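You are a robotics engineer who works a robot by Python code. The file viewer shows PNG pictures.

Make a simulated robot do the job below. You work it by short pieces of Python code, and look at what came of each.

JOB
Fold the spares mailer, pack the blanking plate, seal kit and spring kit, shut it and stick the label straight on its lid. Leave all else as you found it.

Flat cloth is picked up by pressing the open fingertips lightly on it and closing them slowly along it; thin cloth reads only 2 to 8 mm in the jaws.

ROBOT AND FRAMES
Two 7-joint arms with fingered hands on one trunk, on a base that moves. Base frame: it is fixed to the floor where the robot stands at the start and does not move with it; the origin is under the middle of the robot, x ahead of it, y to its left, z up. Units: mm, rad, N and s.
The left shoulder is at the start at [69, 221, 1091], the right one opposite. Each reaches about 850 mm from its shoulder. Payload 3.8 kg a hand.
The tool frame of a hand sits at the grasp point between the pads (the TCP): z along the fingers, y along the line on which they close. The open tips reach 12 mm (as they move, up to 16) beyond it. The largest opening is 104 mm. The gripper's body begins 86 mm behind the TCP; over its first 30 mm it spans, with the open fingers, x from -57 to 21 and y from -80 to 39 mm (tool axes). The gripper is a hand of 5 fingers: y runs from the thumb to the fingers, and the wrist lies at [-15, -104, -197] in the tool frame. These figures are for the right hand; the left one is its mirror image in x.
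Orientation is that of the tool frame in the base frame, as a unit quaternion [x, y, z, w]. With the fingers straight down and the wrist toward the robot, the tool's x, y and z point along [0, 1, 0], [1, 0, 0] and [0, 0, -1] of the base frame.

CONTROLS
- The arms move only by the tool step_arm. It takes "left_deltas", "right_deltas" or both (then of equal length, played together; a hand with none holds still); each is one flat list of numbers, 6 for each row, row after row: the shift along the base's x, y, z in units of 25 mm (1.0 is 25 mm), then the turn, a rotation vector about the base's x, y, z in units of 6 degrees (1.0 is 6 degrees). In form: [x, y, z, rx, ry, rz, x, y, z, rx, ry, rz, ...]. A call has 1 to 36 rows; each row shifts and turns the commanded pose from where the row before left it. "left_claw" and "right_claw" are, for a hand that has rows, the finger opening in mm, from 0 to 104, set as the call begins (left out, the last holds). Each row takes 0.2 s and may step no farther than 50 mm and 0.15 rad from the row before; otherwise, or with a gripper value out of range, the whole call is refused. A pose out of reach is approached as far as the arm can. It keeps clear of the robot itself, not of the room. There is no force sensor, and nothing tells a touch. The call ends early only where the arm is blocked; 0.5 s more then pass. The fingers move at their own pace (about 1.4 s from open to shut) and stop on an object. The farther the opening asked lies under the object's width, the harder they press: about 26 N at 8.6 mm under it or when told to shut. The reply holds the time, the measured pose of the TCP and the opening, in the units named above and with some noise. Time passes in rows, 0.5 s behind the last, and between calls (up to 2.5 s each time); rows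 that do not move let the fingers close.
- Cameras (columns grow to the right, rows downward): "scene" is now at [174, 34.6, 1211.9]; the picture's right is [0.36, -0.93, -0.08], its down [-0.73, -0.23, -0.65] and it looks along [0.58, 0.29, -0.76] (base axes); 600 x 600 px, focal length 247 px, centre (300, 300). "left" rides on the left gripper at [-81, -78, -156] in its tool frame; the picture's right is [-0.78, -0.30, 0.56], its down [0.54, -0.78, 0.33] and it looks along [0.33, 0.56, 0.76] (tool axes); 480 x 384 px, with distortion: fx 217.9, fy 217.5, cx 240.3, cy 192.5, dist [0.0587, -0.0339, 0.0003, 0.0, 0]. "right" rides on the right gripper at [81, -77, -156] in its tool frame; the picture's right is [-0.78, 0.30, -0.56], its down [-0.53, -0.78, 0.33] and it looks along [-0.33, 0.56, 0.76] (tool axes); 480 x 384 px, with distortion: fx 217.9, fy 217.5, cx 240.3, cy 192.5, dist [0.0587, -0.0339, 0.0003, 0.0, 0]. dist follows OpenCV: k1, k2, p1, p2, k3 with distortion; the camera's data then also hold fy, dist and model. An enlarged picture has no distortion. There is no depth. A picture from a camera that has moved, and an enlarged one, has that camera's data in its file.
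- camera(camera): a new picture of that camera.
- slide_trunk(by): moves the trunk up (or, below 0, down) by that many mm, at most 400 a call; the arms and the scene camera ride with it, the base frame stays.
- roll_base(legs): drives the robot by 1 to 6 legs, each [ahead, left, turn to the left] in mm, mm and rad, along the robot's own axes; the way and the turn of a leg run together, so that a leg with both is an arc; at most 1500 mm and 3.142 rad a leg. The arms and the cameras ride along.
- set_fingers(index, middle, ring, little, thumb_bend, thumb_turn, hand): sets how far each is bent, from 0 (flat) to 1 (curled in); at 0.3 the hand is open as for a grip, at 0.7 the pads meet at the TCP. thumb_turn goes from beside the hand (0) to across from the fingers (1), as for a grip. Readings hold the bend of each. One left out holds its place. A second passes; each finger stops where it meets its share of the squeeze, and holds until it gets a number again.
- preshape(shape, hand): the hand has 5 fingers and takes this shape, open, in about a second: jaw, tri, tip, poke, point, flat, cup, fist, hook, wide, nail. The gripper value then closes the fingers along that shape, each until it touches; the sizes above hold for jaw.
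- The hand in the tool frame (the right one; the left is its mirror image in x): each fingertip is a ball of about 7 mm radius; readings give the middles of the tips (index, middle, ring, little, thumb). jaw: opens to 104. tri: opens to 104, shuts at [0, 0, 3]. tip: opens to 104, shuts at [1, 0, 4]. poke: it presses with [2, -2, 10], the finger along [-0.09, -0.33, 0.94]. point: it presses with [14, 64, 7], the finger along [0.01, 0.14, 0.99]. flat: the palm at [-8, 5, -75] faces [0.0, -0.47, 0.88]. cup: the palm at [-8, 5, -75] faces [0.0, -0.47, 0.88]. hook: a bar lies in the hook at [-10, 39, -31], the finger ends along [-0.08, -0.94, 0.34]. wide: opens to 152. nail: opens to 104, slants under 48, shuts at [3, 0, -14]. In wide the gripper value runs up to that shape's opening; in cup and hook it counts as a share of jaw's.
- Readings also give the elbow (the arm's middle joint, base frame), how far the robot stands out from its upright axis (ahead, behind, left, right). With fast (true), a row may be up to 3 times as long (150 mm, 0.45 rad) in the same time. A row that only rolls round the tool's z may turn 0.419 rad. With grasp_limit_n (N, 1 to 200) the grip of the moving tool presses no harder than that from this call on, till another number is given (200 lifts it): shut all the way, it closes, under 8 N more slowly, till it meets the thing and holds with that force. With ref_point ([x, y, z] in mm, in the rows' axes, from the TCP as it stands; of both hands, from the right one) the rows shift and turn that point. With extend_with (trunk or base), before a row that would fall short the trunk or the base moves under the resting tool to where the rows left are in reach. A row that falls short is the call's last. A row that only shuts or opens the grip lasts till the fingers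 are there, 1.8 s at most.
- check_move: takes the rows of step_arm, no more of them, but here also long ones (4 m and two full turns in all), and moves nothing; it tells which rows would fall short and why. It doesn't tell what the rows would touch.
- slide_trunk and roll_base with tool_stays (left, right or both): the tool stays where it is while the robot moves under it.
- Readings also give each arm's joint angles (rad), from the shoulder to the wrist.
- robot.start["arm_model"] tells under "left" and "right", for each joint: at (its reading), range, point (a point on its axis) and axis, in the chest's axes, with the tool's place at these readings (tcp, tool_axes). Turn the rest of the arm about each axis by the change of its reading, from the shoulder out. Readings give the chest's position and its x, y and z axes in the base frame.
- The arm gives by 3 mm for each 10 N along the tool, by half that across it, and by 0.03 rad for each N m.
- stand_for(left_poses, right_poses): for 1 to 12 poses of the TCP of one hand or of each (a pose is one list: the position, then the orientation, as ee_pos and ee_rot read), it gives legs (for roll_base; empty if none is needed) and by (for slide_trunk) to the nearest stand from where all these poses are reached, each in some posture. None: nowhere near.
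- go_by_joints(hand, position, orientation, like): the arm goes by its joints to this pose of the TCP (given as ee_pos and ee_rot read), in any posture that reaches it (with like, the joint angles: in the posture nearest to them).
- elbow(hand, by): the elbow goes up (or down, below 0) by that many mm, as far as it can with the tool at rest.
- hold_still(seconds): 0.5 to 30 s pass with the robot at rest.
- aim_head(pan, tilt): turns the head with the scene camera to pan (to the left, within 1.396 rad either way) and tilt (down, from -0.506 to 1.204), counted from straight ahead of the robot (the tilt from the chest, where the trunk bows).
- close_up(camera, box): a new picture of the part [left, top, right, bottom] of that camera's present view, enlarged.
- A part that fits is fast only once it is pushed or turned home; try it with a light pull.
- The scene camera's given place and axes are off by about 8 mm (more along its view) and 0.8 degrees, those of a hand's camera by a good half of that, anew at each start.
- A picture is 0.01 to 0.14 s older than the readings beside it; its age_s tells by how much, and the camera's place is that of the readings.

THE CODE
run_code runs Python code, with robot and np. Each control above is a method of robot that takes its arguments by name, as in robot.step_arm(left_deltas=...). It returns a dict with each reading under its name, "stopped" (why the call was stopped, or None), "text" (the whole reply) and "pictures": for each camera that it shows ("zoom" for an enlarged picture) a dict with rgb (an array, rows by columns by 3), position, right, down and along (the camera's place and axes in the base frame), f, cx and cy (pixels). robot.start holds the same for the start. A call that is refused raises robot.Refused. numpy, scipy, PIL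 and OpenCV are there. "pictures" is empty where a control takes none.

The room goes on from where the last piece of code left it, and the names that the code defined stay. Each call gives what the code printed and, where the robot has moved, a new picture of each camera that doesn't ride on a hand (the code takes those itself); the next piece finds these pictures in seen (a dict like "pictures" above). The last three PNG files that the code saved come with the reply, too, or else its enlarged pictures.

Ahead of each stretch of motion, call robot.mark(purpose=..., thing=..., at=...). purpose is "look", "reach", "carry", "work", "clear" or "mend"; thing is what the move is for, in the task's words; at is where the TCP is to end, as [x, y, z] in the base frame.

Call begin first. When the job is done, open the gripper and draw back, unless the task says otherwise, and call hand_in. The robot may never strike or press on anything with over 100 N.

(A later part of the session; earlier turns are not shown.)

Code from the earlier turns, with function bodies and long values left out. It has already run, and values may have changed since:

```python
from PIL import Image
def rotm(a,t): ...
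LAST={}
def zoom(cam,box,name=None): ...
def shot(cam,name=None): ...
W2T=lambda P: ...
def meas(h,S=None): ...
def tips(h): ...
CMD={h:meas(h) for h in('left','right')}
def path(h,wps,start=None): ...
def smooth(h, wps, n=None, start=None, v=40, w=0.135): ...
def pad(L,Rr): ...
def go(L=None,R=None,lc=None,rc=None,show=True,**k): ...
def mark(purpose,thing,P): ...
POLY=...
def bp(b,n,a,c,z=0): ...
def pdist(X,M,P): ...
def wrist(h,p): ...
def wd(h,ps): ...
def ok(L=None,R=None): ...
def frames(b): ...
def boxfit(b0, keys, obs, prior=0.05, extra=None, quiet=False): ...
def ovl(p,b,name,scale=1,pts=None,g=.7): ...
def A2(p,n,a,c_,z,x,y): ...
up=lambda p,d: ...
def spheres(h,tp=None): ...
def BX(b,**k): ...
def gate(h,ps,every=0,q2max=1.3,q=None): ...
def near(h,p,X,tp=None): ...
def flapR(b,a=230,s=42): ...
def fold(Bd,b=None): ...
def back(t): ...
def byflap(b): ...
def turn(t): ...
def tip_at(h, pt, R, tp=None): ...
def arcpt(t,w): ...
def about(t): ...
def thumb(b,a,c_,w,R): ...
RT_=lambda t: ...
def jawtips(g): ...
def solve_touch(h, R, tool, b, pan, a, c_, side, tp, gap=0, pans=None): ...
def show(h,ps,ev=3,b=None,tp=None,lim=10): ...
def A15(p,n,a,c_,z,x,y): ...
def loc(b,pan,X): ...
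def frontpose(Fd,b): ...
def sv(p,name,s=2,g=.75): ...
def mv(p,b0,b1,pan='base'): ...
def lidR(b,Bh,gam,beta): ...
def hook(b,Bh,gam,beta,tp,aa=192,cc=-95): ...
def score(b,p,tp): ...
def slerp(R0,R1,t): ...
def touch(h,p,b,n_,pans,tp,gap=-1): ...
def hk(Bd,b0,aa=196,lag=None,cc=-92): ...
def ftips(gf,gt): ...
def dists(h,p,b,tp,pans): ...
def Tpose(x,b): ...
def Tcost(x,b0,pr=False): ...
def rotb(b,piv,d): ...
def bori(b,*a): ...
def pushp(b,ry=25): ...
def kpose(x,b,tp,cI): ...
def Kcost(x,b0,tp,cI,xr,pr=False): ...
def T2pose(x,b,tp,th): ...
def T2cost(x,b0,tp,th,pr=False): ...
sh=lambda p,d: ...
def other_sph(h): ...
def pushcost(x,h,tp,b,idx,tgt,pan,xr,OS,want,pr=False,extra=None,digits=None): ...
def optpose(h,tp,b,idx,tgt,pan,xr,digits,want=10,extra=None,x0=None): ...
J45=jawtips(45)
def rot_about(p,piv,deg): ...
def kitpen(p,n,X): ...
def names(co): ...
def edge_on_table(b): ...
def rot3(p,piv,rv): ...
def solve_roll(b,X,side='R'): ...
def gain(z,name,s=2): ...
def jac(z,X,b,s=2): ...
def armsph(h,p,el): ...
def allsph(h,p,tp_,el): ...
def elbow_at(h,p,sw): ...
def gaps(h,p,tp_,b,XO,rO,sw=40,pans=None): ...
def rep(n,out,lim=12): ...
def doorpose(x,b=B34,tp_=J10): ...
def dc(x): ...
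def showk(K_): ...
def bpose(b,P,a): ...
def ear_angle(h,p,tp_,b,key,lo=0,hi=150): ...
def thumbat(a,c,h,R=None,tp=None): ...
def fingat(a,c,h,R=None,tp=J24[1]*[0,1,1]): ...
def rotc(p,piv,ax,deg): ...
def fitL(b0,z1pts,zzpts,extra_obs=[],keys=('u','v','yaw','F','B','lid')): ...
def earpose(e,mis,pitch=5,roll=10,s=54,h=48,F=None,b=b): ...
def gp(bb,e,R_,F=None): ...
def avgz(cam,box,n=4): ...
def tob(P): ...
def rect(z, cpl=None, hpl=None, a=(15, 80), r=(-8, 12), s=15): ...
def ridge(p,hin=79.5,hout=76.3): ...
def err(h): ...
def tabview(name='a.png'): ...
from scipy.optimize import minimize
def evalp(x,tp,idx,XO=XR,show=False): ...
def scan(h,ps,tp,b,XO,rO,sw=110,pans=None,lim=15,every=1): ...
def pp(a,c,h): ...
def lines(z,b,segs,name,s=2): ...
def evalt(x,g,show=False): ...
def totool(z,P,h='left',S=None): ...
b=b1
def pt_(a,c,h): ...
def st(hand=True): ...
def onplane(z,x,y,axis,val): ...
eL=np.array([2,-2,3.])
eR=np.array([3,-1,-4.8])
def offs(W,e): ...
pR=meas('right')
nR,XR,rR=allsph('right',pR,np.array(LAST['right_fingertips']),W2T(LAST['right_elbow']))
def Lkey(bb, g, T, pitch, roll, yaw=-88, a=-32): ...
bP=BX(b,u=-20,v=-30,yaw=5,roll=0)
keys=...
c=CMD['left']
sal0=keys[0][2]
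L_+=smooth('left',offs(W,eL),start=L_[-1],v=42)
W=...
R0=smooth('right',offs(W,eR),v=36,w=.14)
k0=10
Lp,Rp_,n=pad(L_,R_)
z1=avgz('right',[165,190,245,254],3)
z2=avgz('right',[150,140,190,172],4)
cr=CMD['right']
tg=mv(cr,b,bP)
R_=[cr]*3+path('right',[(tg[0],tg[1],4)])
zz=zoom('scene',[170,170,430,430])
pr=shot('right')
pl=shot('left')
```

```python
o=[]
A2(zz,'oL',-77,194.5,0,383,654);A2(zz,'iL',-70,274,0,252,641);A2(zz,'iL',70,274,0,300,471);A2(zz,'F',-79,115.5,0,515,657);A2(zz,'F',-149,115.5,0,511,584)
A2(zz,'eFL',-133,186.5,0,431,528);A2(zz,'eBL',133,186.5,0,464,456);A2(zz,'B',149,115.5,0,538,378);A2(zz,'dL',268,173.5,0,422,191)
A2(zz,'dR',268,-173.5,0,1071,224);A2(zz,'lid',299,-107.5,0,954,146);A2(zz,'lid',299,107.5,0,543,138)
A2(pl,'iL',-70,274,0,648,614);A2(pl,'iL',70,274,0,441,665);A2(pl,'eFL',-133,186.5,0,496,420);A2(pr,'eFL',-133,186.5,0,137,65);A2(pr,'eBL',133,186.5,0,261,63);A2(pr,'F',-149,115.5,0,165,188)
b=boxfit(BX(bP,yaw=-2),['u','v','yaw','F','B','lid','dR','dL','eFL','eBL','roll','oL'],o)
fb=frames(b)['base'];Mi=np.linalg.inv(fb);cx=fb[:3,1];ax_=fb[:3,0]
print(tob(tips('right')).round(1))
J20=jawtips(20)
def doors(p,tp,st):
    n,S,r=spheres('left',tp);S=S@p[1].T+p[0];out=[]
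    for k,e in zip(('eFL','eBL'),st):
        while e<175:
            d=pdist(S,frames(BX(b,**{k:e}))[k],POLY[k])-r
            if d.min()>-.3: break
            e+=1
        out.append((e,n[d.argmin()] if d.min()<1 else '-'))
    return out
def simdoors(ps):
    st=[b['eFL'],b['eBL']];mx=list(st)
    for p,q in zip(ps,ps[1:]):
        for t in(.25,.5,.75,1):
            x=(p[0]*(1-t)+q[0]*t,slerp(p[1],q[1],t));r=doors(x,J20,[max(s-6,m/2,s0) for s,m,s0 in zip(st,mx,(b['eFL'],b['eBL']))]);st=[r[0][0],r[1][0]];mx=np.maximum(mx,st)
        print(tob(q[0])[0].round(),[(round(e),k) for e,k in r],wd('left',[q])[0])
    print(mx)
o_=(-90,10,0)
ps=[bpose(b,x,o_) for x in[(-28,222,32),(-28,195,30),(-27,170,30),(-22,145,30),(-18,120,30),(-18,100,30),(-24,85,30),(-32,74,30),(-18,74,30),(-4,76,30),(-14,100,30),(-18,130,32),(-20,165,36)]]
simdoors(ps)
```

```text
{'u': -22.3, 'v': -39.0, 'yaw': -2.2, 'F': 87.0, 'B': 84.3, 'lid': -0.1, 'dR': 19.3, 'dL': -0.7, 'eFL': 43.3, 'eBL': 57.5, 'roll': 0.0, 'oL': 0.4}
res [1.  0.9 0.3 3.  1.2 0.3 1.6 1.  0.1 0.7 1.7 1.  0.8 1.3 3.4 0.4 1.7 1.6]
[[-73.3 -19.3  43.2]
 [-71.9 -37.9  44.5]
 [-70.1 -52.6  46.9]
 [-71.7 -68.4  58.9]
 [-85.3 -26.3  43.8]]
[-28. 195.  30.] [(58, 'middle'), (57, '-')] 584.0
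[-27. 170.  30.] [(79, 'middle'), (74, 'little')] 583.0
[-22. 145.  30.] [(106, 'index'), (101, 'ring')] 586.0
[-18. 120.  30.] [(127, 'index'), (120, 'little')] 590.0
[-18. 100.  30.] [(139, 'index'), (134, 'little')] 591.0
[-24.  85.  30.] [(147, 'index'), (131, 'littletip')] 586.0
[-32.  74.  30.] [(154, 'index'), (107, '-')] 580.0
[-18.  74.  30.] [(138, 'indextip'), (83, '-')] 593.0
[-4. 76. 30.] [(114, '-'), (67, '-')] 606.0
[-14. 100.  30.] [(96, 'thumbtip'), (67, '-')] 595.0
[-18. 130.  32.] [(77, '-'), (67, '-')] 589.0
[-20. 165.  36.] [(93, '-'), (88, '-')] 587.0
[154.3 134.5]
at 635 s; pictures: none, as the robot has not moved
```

```python
for o_ in[(-90,10,0),(-90,10,-8)]:
    ps=[bpose(b,x,o_) for x in[(-28,215,30),(-27,180,28),(-22,150,28),(-12,120,28),(-4,100,28),(-2,94,28),(-18,96,28),(-31,88,28),(-24,105,28),(-20,135,28),(-22,175,30)]]
    simdoors(ps)
```

```text
[-27. 180.  28.] [(71, 'middle'), (66, 'little')] 584.0
[-22. 150.  28.] [(100, 'index'), (97, 'ring')] 587.0
[-12. 120.  28.] [(124, 'index'), (125, 'little')] 596.0
[ -4. 100.  28.] [(124, 'index'), (144, 'little')] 605.0
[-2. 94. 28.] [(116, 'indextip'), (148, 'little')] 607.0
[-18.  96.  28.] [(101, 'thumbtip'), (136, 'little')] 592.0
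[-31.  88.  28.] [(113, 'thumbtip'), (120, '-')] 580.0
[-24. 105.  28.] [(92, 'thumbtip'), (96, '-')] 586.0
[-20. 135.  28.] [(68, '-'), (74, '-')] 589.0
[-22. 175.  30.] [(82, '-'), (84, '-')] 588.0
[128.3 148.5]
[-27. 180.  28.] [(72, 'middle'), (68, 'ring')] 611.0
[-22. 150.  28.] [(99, 'index'), (100, 'ring')] 614.0
[-12. 120.  28.] [(122, 'index'), (131, 'little')] 623.0
[ -4. 100.  28.] [(123, 'index'), (150, 'little')] 632.0
[-2. 94. 28.] [(116, 'indextip'), (154, 'little')] 634.0
[-18.  96.  28.] [(101, 'thumbtip'), (141, 'little')] 619.0
[-31.  88.  28.] [(113, 'thumbtip'), (124, '-')] 607.0
[-24. 105.  28.] [(92, 'thumbtip'), (133, 'little')] 613.0
[-20. 135.  28.] [(68, '-'), (112, 'ring')] 616.0
[-22. 175.  30.] [(82, '-'), (88, '-')] 615.0
[125.3 154.5]
at 635 s; pictures: none, as the robot has not moved
```

```python
def simdoors2(ps,st=None,mx=None):
    st=st or [b['eFL'],b['eBL']];mx=mx or [2*s for s in st]
    for p,q in zip(ps,ps[1:]):
        for t in np.linspace(0,1,11)[1:]:
            x=(p[0]*(1-t)+q[0]*t,slerp(p[1],q[1],t));n,S,r=spheres('left',J20);S=S@x[1].T+x[0];who=[]
            for j,k in enumerate(('eFL','eBL')):
                D=lambda e:(pdist(S,frames(BX(b,**{k:e}))[k],POLY[k])-r)
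                e=st[j]
                if D(e).min()<-.3:
                    for de in range(1,40):
                        if D(e+de).min()>-.3: e+=de;break
                        if D(e-de).min()>-.3: e-=de;break
                else:
                    rest=mx[j]/2
                    while abs(e-rest)>1 and D(e-np.sign(e-rest)).min()>-.3: e-=np.sign(e-rest)
                st[j]=e;mx[j]=max(mx[j],e);d=D(e);who.append(n[d.argmin()] if d.min()<1.2 else '-')
        nn,out=gaps('left',q,J20,b,XR,rR,sw=110,pans=['F','B','lid','dL'])
        print(tob(q[0])[0].round(),np.round(st),who,wd('left',[q])[0],rep(nn,out,12))
    print(np.round(mx));return st,mx
pR=meas('right');nR,XR,rR=allsph('right',pR,np.array(LAST['right_fingertips']),W2T(LAST['right_elbow']))
A_=(-92,10,0);B_=(-78,10,4)
S1=[bpose(b,x,o_) for x,o_ in[((-38,215,40),A_),((-38,185,31),A_),((-37,150,30),A_),((-36,115,30),A_),((-40,88,30),A_),((-36,115,30),A_),((-36,150,30),A_),((-28,180,30),(-86,10,2))]]
S2=[S1[-1]]+[bpose(b,x,o_) for x,o_ in[((-8,175,28),B_),((-2,145,27),B_),((2,112,27),B_),((10,84,27),B_),((3,115,40),B_),((-5,150,80),B_)]]
st_,mx_=simdoors2(S1);simdoors2(S2,st_,mx_)
```

```text
[-38. 185.  31.] [70. 57.] ['ring', '-'] 578.0 {}
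[-37. 150.  30.] [104.  57.] ['index', '-'] 577.0 {}
[-36. 115.  30.] [146.  57.] ['index', '-'] 578.0 {}
[-40.  88.  30.] [161.  57.] ['index', '-'] 576.0 {}
[-36. 115.  30.] [146.  57.] ['index', '-'] 578.0 {}
[-36. 150.  30.] [104.  57.] ['index', '-'] 578.0 {}
[-28. 180.  30.] [81. 53.] ['-', 'little'] 567.0 {}
[161. 115.]
[ -8. 175.  28.] [81. 33.] ['-', 'littletip'] 562.0 {}
[ -2. 145.  27.] [100.  48.] ['index', 'littletip'] 566.0 {}
[  2. 112.  27.] [85. 56.] ['thumbtip', '-'] 571.0 {}
[10. 84. 27.] [96. 56.] ['thumb', '-'] 580.0 {}
[  3. 115.  40.] [81. 56.] ['thumbtip', '-'] 567.0 {}
[ -5. 150.  80.] [81. 56.] ['-', '-'] 546.0 {}
[161. 115.]
at 635 s; pictures: none, as the robot has not moved
```

```python
S1=[bpose(b,x,o_) for x,o_ in[((-38,222,50),A_),((-38,190,32),A_),((-37,150,30),A_),((-36,115,30),A_),((-40,90,30),A_),((-37,115,30),A_),((-37,150,30),A_),((-35,190,30),(-89,10,1))]]
S2=[S1[-1]]+[bpose(b,x,o_) for x,o_ in[((-20,206,29),(-84,10,2)),((-6,190,28),(-80,10,4)),((-2,150,27),B_),((2,112,27),B_),((10,84,27),B_),((3,115,40),B_),((-5,150,80),B_)]]
st_,mx_=simdoors2(S1);simdoors2(S2,st_,mx_)
```

```text
[-38. 190.  32.] [64. 57.] ['ring', '-'] 578.0 {}
[-37. 150.  30.] [104.  57.] ['index', '-'] 577.0 {}
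[-36. 115.  30.] [146.  57.] ['index', '-'] 578.0 {}
[-40.  90.  30.] [160.  57.] ['index', '-'] 576.0 {}
[-37. 115.  30.] [147.  57.] ['index', '-'] 577.0 {}
[-37. 150.  30.] [104.  57.] ['index', '-'] 577.0 {}
[-35. 190.  30.] [80. 57.] ['-', '-'] 572.0 {}
[160. 115.]
[-20. 206.  29.] [80. 57.] ['-', '-'] 573.0 {}
[ -6. 190.  28.] [80. 59.] ['-', 'ring'] 569.0 {}
[ -2. 150.  27.] [97. 96.] ['index', 'ring'] 567.0 {}
[  2. 112.  27.] [ 85. 136.] ['thumbtip', 'little'] 571.0 {}
[10. 84. 27.] [ 96. 161.] ['thumb', 'little'] 580.0 {}
[  3. 115.  40.] [ 80. 130.] ['thumbtip', 'ring'] 567.0 {}
[ -5. 150.  80.] [80. 81.] ['-', '-'] 546.0 {}
[160. 161.]
at 635 s; pictures: none, as the robot has not moved
```

```python
eL=meas('left')[0]-CMD['left'][0]
L_=smooth('left',offs(S1,eL),v=26)
cr=CMD['right'];R_=path('right',[(cr[0]+[0,0,-9],cr[1],2)])
ok(L_,None)
mark('work','mailer: fold the front-left ear in',S1[4][0])
go(L_,R_,show=False)
err('left');err('right');print(LAST['right_fingertips'])
zz=zoom('scene',[170,170,430,430]);ovl(zz,BX(b,eFL=80),'c.png',2)
pr=shot('right');ovl(pr,BX(b,eFL=80),'b.png',2)
```

```text
check 12 rows: every row is in reach
left fingertips at the last pose, as now bent (base frame): [[569.0, 72.0, 881.0], [585.0, 77.0, 881.0], [601.0, 82.0, 885.0], [615.0, 87.0, 898.0], [564.0, 107.0, 875.0]]
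left TCP [-49.5 151.   31.2] ypr [-91.4  10.6   1.1] err [ 2.2 -2.   2.4] rot err (u,v,w) [-0.6 -0.1 -0.1] w 21.3
right TCP [-98.7 -63.3  47.7] ypr [4.4 6.9 0.3] err [ 3.  -1.6  2.4] rot err (u,v,w) [ 0.6 -1.9 -0.5] w 0.0
[[7.8, 3.7, 4.4], [-11.0, 3.2, 3.0], [-26.8, 2.9, -0.9], [-42.5, 0.8, -12.4], [-0.7, -9.3, 2.0]]
at 638 s; pictures: scene, c.png, b.png
```

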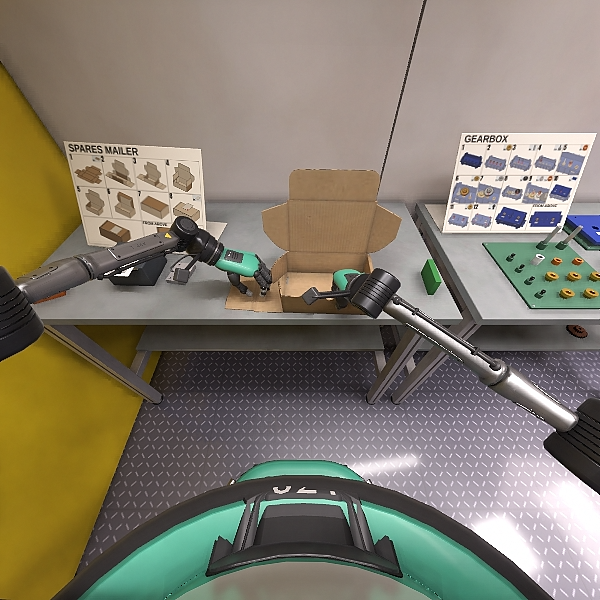

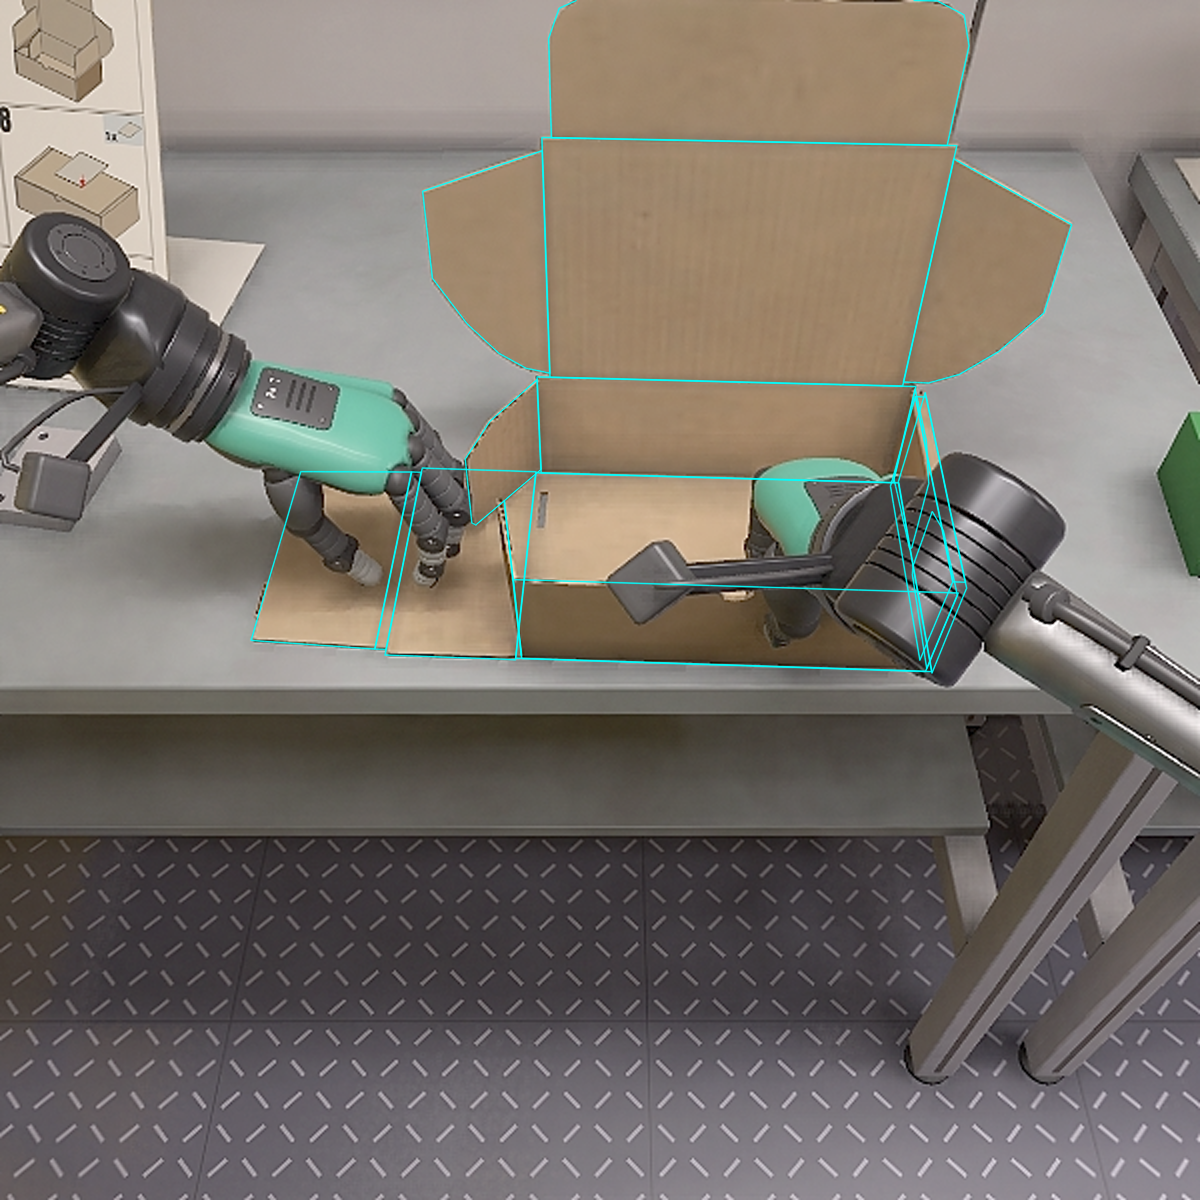

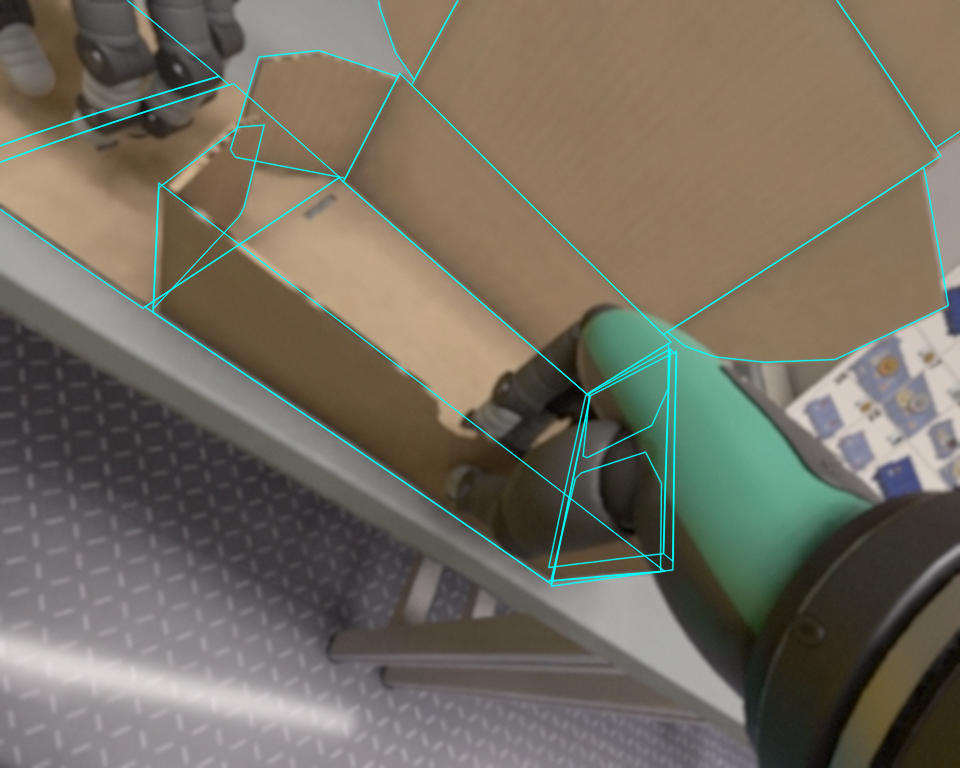

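```python
Wd=offs(S2[1:6],eL);Wd[-1]=offs([bpose(b,(11,83,27),B_)],eL)[0]
L_=smooth('left',Wd,v=26);L_+=[L_[-1]]
L_+=smooth('left',offs(S2[6:]+[bpose(b,(-15,195,95),(-80,18,4))],eL),start=L_[-1],v=30)
ok(L_,None)
mark('work','mailer: fold the back-left ear in',S2[5][0])
go(L_,None,show=False)
err('left');err('right')
b.update(eFL=78,eBL=78)
zz=zoom('scene',[170,170,430,430]);ovl(zz,b,'c.png',2)
pl=shot('left');ovl(pl,b,'b.png',2);pr=shot('right');ovl(pr,b,'a.png',2)
```

```text
check 12 rows: every row is in reach
left fingertips at the last pose, as now bent (base frame): [[590.0, 82.0, 948.0], [605.0, 90.0, 949.0], [619.0, 99.0, 954.0], [631.0, 107.0, 967.0], [580.0, 115.0, 938.0]]
left TCP [-28.7 154.   96.7] ypr [-82.2  18.6   4. ] err [ 2.8 -3.2  2.9] rot err (u,v,w) [-0.6 -0.1 -0. ] w 21.7
right TCP [-96.1 -61.6  47.4] ypr [4.4 7.  0.4] err [5.5 0.  2.1] rot err (u,v,w) [ 0.7 -2.  -0.5] w 0.0
at 641 s; pictures: scene, c.png, b.png, a.png
```

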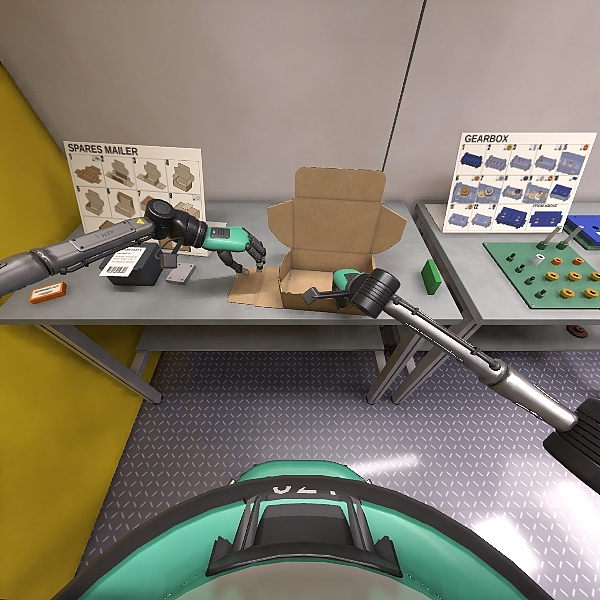

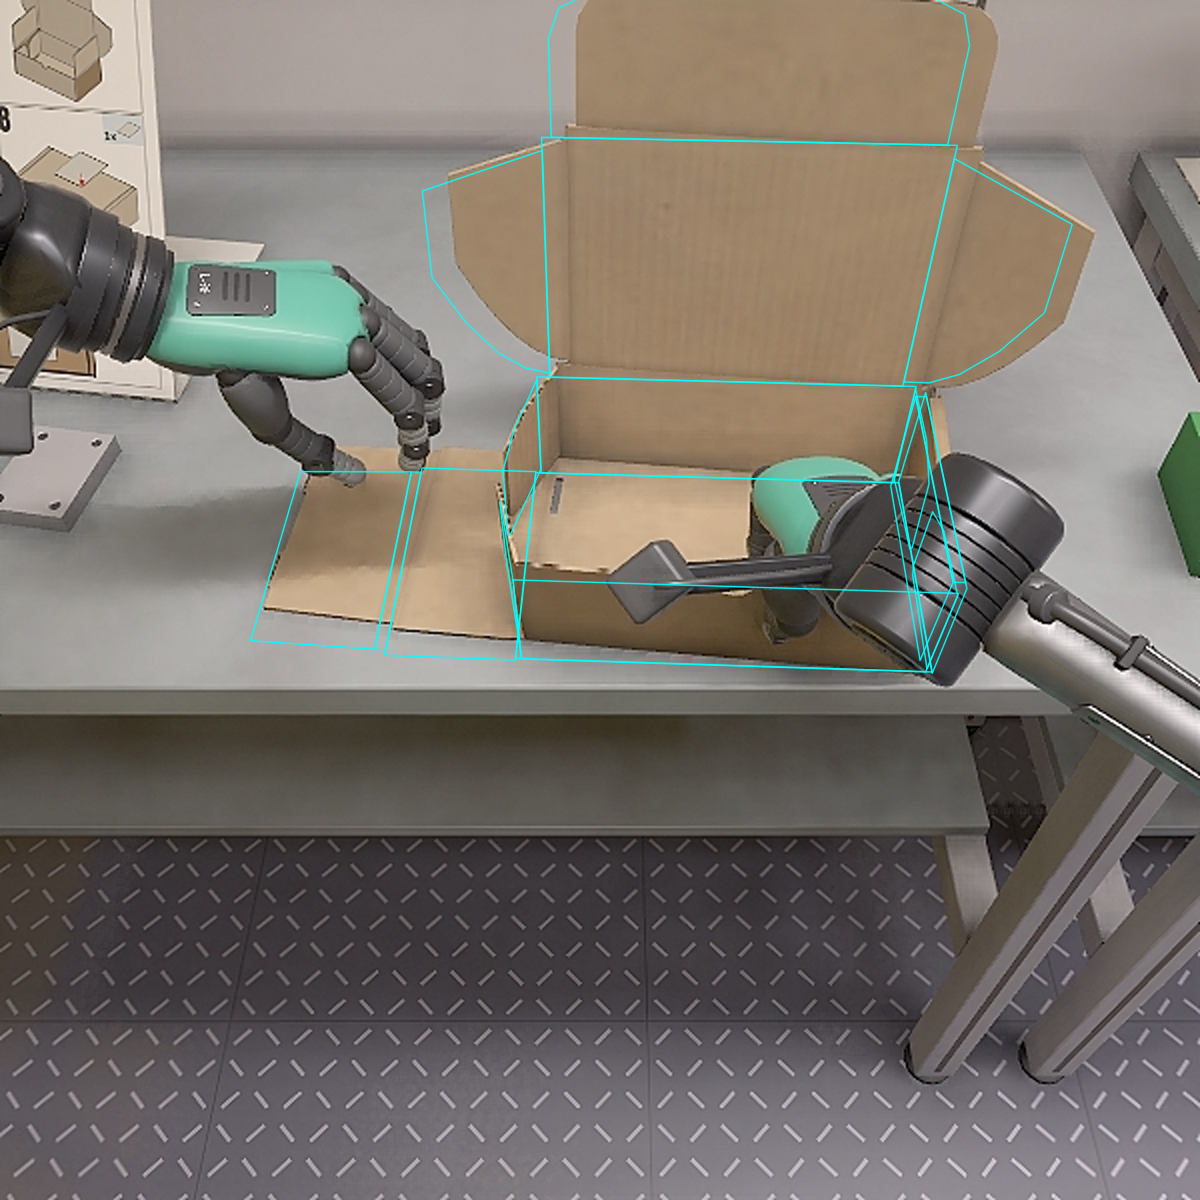

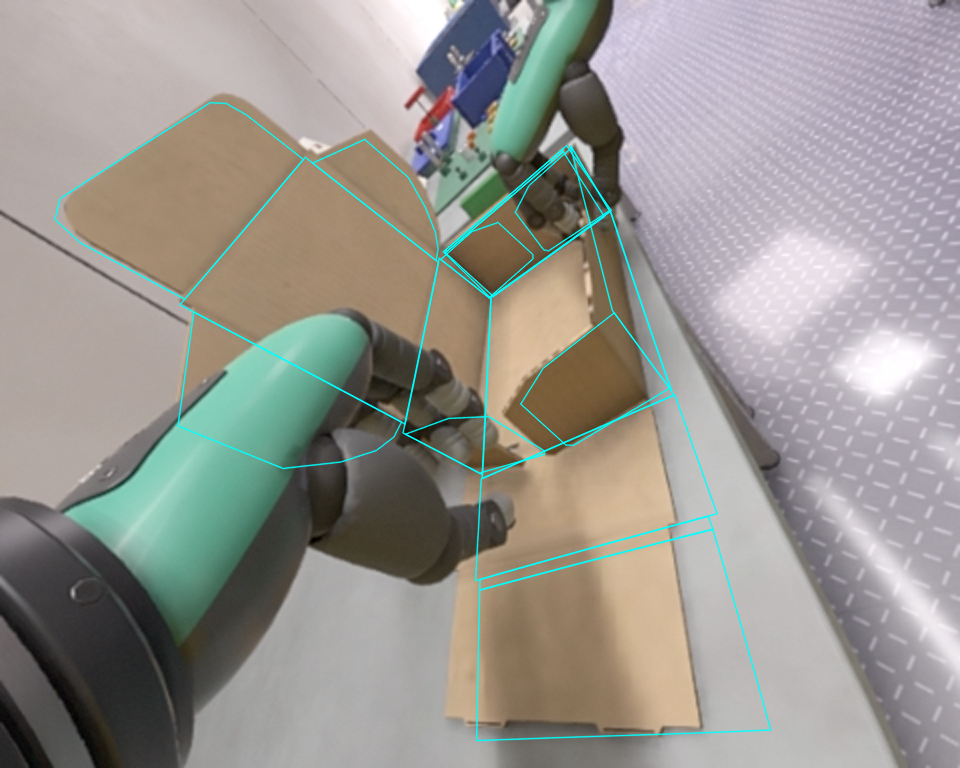

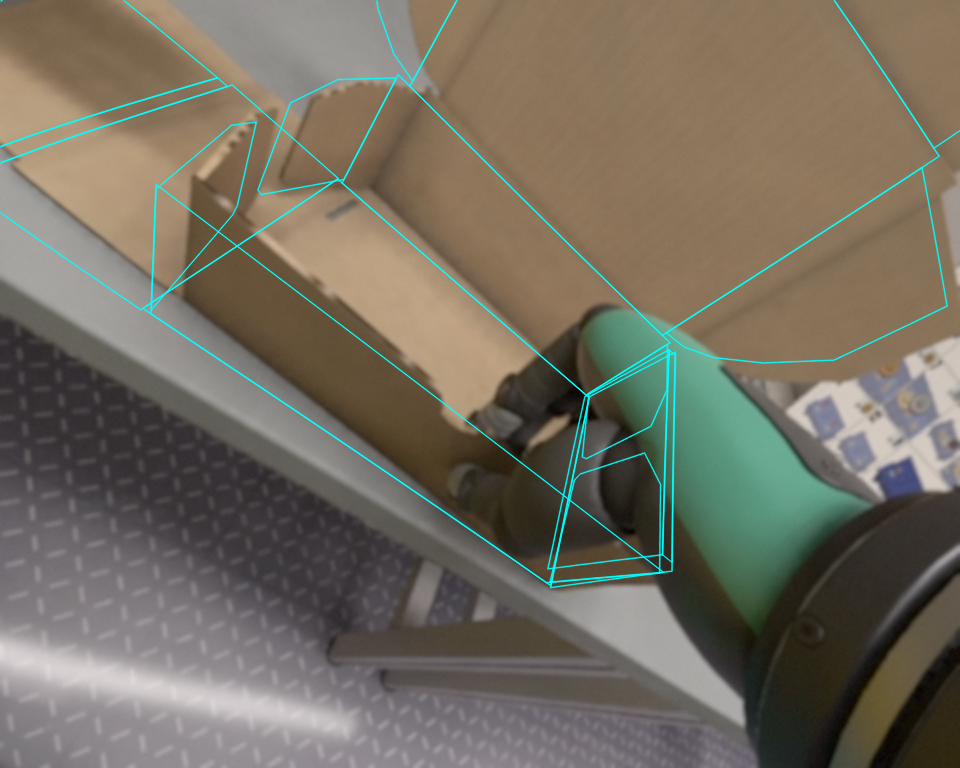

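```python
o=[]
A2(zz,'oL',-77,194.5,0,395,625);A2(zz,'iL',-70,274,0,264,608);A2(zz,'F',-79,115.5,0,526,636);A2(zz,'F',-149,115.5,0,516,562)
A2(zz,'eFL',-133,186.5,0,498,485);A2(zz,'eBL',133,186.5,0,504,450);A2(zz,'B',149,115.5,0,556,365);A2(zz,'dL',268,173.5,0,447,175)
A2(zz,'dR',268,-173.5,0,1094,233);A2(zz,'lid',299,-107.5,0,983,148);A2(zz,'lid',299,107.5,0,567,126)
A2(pl,'iL',-70,274,0,700,726);A2(pl,'iL',70,274,0,446,718);A2(pl,'eFL',-133,186.5,0,502,411);A2(pr,'eFL',-133,186.5,0,278,109);A2(pr,'eBL',133,186.5,0,311,99);A2(pr,'F',-149,115.5,0,193,175);A2(pr,'eBL',79,185,0,281,180)
b=boxfit(BX(b,yaw=-6),['u','v','yaw','F','B','lid','dR','dL','eFL','eBL','roll','oL'],o)
fb=frames(b)['base'];Mi=np.linalg.inv(fb);cx=fb[:3,1];ax_=fb[:3,0]
print(tob(tips('right')).round(1),LAST['right_fingertips'])
for k,a in(('eFL',-79),('eBL',79)): print(k,tob(bp(b,k,a,183)).round(1),tob(bp(b,k,a*83/79,186.5)).round(1))
zb=avgz('right',[110,25,210,105]);gain(zb,'a.png')
```

```text
{'u': -14.4, 'v': -45.0, 'yaw': -5.7, 'F': 85.4, 'B': 85.3, 'lid': -0.1, 'dR': 20.2, 'dL': -0.1, 'eFL': 73.2, 'eBL': 71.8, 'roll': 0.2, 'oL': -0.2}
res [1.9 0.1 0.8 0.9 2.  0.7 0.3 0.5 0.1 0.7 0.2 0.4 0.3 0.7 0.6 2.1 0.5 2. ]
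[[-75.2 -18.5  41.2]
 [-74.2 -33.6  42.2]
 [-74.1 -50.3  46.4]
 [-72.9 -66.5  58.3]
 [-87.1 -25.6  43. ]] [[5.1, 4.9, 5.4], [-10.0, 3.3, 4.2], [-26.4, 1.0, -0.4], [-42.5, 0.8, -12.4], [0.2, -7.8, 2.0]]
eFL [[-11.8 135.    8.2]] [[ -8.8 136.   12.4]]
eBL [[ 12.3 136.6   8.2]] [[  9.3 137.7  12.5]]
at 641 s; pictures: a.png
```

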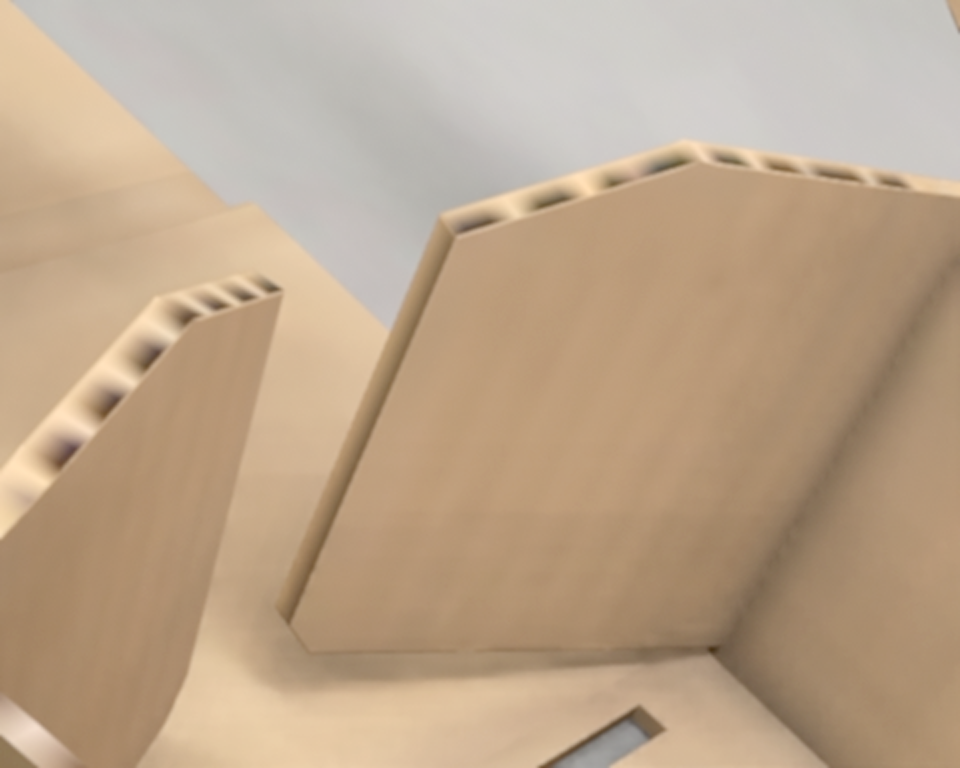

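```python
def tipped(bb,tau):
    piv_=bp(bb,'base',0,-120.4,-1.35);axx=frames(bb)['base'][:3,0];Q=rotm(axx,np.radians(tau));M=np.eye(4);M[:3,:3]=Q;M[:3,3]=piv_-Q@piv_
    return BX(bb,M=M),piv_,axx
def flap2d(x):
    o_,s_,i_=np.radians(x);P0=np.array([119,0.]);P1=P0+75.5*np.array([np.cos(o_),np.sin(o_)]);P2=P1+6.5*np.array([np.cos(o_+s_),np.sin(o_+s_)]);P3=P2+74*np.array([np.cos(o_+s_+i_),np.sin(o_+s_+i_)])
    return [P0,P1,P2,P3]
def segd(Q,A,B):
    d=B-A;L=np.linalg.norm(d);t=d/L;s=np.clip((Q-A)@t,0,L);v=Q-A-s[:,None]*t;nn=np.array([t[1],-t[0]]);sg=np.sign(v@nn+1e-9)
    return np.linalg.norm(v,axis=1),sg,s
def flapsim(p,tp,bb,x0):
    n,S,r=spheres('left',tp);X=loc(bb,'base',S@p[1].T+p[0]);m=np.abs(X[:,0])<73+r;Q=X[m,1:];r=r[m];n=np.array(n)[m]
    def cl(x):
        P=flap2d(x);D=[segd(Q,P[k],P[k+1]) for k in range(3)];d=np.array([q[0] for q in D]);k=d.argmin(0);j=np.arange(len(Q));sg=np.array([q[1] for q in D])[k,j];dd=d[k,j]
        return np.where((sg<0)&(dd<r+8),-dd,dd)-r-1.35,k,np.array([q[2] for q in D])[k,j]
    f=lambda x:(1.3*x[0]**2+x[1]**2+x[2]**2)*1e-3+3*(np.minimum(cl(x)[0],0)**2).sum()
    s=minimize(f,x0,method='L-BFGS-B',bounds=[(0,90),(0,100),(0,125)],options=dict(eps=.05))
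    c_,k,ss=cl(s.x);return s.x,[(n[j],'osi'[k[j]],round(ss[j]),round(c_[j],1)) for j in np.argsort(c_)[:2] if c_[j]<1]
bN=BX(b,yaw=-3)
def runsim(seq,x0=(0,0,0),sub=4):
    x=np.array(x0,float)
    for (g0,p0,t0),(g1,p1,t1) in zip(seq,seq[1:]):
        for t in np.linspace(0,1,sub+1)[1:]:
            bb=tipped(bN,t0+(t1-t0)*t)[0];p=(p0[0]*(1-t)+p1[0]*t,slerp(p0[1],p1[1],t));tp=jawtips(g0+(g1-g0)*t);x,con=flapsim(p,tp,bb,x)
            if t in(.5,1):
                nn,out=gaps('left',p,tp,bb,XR,rR,sw=110,pans=['F','B','lid','dL','base']);print('  ' if t<1 else '>>',x.round(),round(x.sum()),con,wd('left',[p])[0],rep(nn,out,14))
    return x
K=dict(out=Lkey(bN,45,(345,50),52,5,-72),K0=Lkey(bN,45,(252,38),55,5,-80),K1=Lkey(bN,45,(185,68),55,8,-85),K2=Lkey(bN,45,(128,58),55,10),K3=Lkey(bN,45,(128,48),25,14),K4=Lkey(bN,24,(128,40),8,18),K5=Lkey(bN,8,(128,33),3,18))
runsim([(45,K['out'],20),(45,K['K0'],20),(45,K['K0'],0),(45,K['K1'],0),(45,K['K2'],0),(45,K['K3'],0),(24,K['K4'],0),(8,K['K5'],0)])
print({k:wrist('left',p).round() for k,p in K.items()})
```

```text
[0. 0. 0.] 0 [] 618.0 {}
>> [1. 1. 2.] 4 [(np.str_('ring'), 'i', 73, np.float64(-0.0)), (np.str_('index'), 'i', 70, np.float64(0.5))] 621.0 {}
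   [0. 0. 0.] 0 [] 621.0 {}
>> [0. 0. 0.] 0 [] 621.0 {}
   [0. 0. 0.] 0 [] 607.0 {}
>> [0. 0. 0.] 0 [] 595.0 {}
   [0. 0. 0.] 0 [] 594.0 {}
>> [0. 0. 0.] 0 [] 595.0 {}
   [0. 0. 0.] 0 [] 566.0 {}
>> [0. 0. 0.] 0 [] 542.0 {}
   [0. 0. 0.] 0 [] 531.0 {}
>> [0. 0. 0.] 0 [] 522.0 {}
   [0. 0. 0.] 0 [] 522.0 {}
>> [0. 0. 0.] 0 [] 522.0 {}
{'out': array([-83., 497., 118.]), 'K0': array([-61., 413.,  95.]), 'K1': array([-57., 347., 124.]), 'K2': array([-56., 290., 114.]), 'K3': array([-71., 235., 198.]), 'K4': array([-85., 196., 223.]), 'K5': array([-85., 188., 225.])}
at 641 s; pictures: none, as the robot has not moved
```

```python
bN=BX(b,u=-24,v=-45,yaw=0)
K=dict(out=Lkey(bN,45,(335,45),52,5,-68),K0=Lkey(bN,45,(246,36),55,5,-78),K0b=Lkey(bN,45,(215,42),55,6,-82),K1=Lkey(bN,45,(175,66),55,8,-85),K2=Lkey(bN,45,(128,58),55,10),K3=Lkey(bN,45,(128,48),25,14),K4=Lkey(bN,24,(128,40),8,18),K5=Lkey(bN,8,(128,33),3,18))
def flapsim(p,tp,bb,x0):
    n,S,r=spheres('left',tp);X=loc(bb,'base',S@p[1].T+p[0]);m=np.abs(X[:,0])<73+r;Q=X[m,1:];r=r[m];n=np.array(n)[m]
    def cl(x):
        P=flap2d(x);D=[segd(Q,P[k],P[k+1]) for k in range(3)];d=np.array([q[0] for q in D]);k=d.argmin(0);j=np.arange(len(Q));sg=np.array([q[1] for q in D])[k,j];dd=d[k,j]
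        return np.where((sg<0)&(dd<r+8),-dd,dd)-r-1.35,k,np.array([q[2] for q in D])[k,j]
    x=np.array(x0,float);lo=np.zeros(3);hi=np.array([90,100,125.])
    for it in range(6):
        x1=x.copy();f=lambda x:(1.3*x[0]**2+x[1]**2+x[2]**2)*1e-3+1*(np.minimum(cl(x)[0],0)**2).sum()
        s=minimize(f,x1,method='L-BFGS-B',bounds=list(zip(np.maximum(lo,x1-2),np.minimum(hi,x1+12))),options=dict(eps=.02,maxiter=25));x=s.x
        if np.abs(x-x1).max()<.5: break
    c_,k,ss=cl(x);return x,[(str(n[j]),'osi'[k[j]],round(ss[j]),round(float(c_[j]),1)) for j in np.argsort(c_)[:2] if c_[j]<1]
runsim([(45,K['out'],22),(45,K['K0'],22),(45,K['K0b'],0),(45,K['K1'],0),(45,K['K2'],0),(45,K['K3'],0),(24,K['K4'],0),(8,K['K5'],0)],sub=10)
print({k:wrist('left',p).round() for k,p in K.items()})
```

```text
[0. 0. 0.] 0 [] 579.0 {}
>> [0. 0. 0.] 0 [] 586.0 {}
   [21. 15. 15.] 51 [('index', 'i', 29, -0.0), ('index', 'i', 21, 0.1)] 586.0 {}
>> [46. 25. 24.] 95 [('indextip', 'i', 29, -0.0), ('index', 'i', 29, -0.0)] 585.0 {}
   [54. 31. 27.] 112 [('indextip', 'i', 34, -0.0), ('index', 'i', 34, -0.0)] 577.0 {}
>> [51. 41. 36.] 128 [('indextip', 'i', 55, -0.0), ('index', 'i', 55, -0.0)] 569.0 {}
   [70. 38. 34.] 142 [('indextip', 'i', 43, -0.0), ('index', 'i', 43, -0.0)] 570.0 {}
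>> [90. 31. 27.] 148 [('thumbtip', 'o', 58, -0.0), ('thumb', 'o', 58, -0.0)] 572.0 {}
   [89. 47. 43.] 179 [('indextip', 'i', 35, -0.0), ('index', 'i', 35, -0.0)] 543.0 {}
>> [90. 59. 54.] 202 [('thumbtip', 'o', 48, -0.1), ('thumb', 'o', 48, -0.1)] 520.0 {}
   [89. 70. 65.] 225 [('thumbtip', 'o', 45, -0.1), ('thumb', 'o', 45, -0.1)] 510.0 {}
>> [90. 80. 77.] 246 [('thumbtip', 'o', 40, -0.1), ('thumb', 'o', 40, -0.1)] 502.0 {}
   [89. 86. 83.] 259 [('thumbtip', 'o', 37, -0.2), ('thumb', 'o', 37, -0.2)] 502.0 {}
>> [89. 91. 91.] 271 [('thumbtip', 'o', 33, -0.3), ('thumb', 'o', 33, -0.3)] 503.0 {}
{'out': array([-135.,  478.,  113.]), 'K0': array([-101.,  402.,   93.]), 'K0b': array([-91., 374.,  99.]), 'K1': array([-87., 334., 122.]), 'K2': array([-83., 288., 114.]), 'K3': array([-95., 232., 198.]), 'K4': array([-107.,  192.,  223.]), 'K5': array([-107.,  184.,  225.])}
at 641 s; pictures: none, as the robot has not moved
```

```python
eL=np.array([2.5,-2.5,2.9])
pm=meas('left');L_=smooth('left',offs([((pm[0]+K['out'][0])/2+[0,8,8],slerp(pm[1],K['out'][1],.45)),K['out']],eL),v=30,w=.13)
cr=CMD['right'];c0=(cr[0]+[0,0,9],cr[1])
pin=meas('right')[0];bS=rotb(b,pin,2.7);bS=BX(bS,u=bS['u']-5)
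c1=mv(c0,b,bS);_,pv,axx=tipped(bS,22)
def Rtip(t): 
    p=rotc((c1[0]+eR,c1[1]),pv,axx,t);return (p[0]-eR,p[1])
R_=path('right',[(c0[0],c0[1],1),(c1[0],c1[1],2)]);R_+=[R_[-1]]*(len(L_)-4)+[Rtip(t) for t in(3,8,14,19,22)]
print(len(L_),len(R_),bS['u'],bS['v'],bS['yaw']);gate('left',L_,every=2);gate('right',R_);ok(L_,R_)
mark('work','mailer: tip it to get under the left flap',R_[-1][0])
go(L_,R_,lc=45,show=False)
err('left');err('right')
bT=tipped(BX(bS,yaw=bS['yaw']+2),22)[0]
zz=zoom('scene',[170,170,430,430]);ovl(zz,bT,'c.png',2)
pl=shot('left');ovl(pl,bT,'b.png',2);pr=shot('right');ovl(pr,bT,'a.png',2)
```

```text
5 9 -20.255484636037593 -41.215311958425346 -2.9958258865611542
   0 [ 110.   84. -132.  122.  -70.   91.  154.] elbow [-375.  451.  317.] wd [543.]
   2 [  87.   92. -113.  116.  -41.   98.  126.] elbow [-412.  468.  292.] wd [552.]
   4 [ 68.  87. -99.  98. -17. 113. 103.] elbow [-429.  460.  261.] wd [575.]
left end q [ 68.  87. -99.  98. -17. 113. 103.] bad []
right end q [ 34.  83. -63. 203.  58. -86.  86.] bad []
check 9 rows: every row is in reach
left fingertips at the last pose, as now bent (base frame): [[533.0, 193.0, 934.0], [545.0, 205.0, 935.0], [556.0, 218.0, 939.0], [560.0, 235.0, 948.0], [523.0, 214.0, 907.0]]
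right fingertips at the last pose, as now bent (base frame): [[596.0, -146.0, 929.0], [601.0, -159.0, 924.0], [606.0, -176.0, 922.0], [613.0, -193.0, 926.0], [587.0, -156.0, 928.0]]
left TCP [-49.3 274.1  72.6] ypr [-68.   52.6   5.2] err [ 3.1 -2.6  2.3] rot err (u,v,w) [-0.5 -0.3  0.2] w 44.4
right TCP [-105.9  -88.3   81.9] ypr [ 4.4  9.8 21.9] err [ 2.1 -0.9 -4.1] rot err (u,v,w) [ 0.3 -1.1 -0.7] w 0.0
at 644 s; pictures: scene, c.png, b.png, a.png
```

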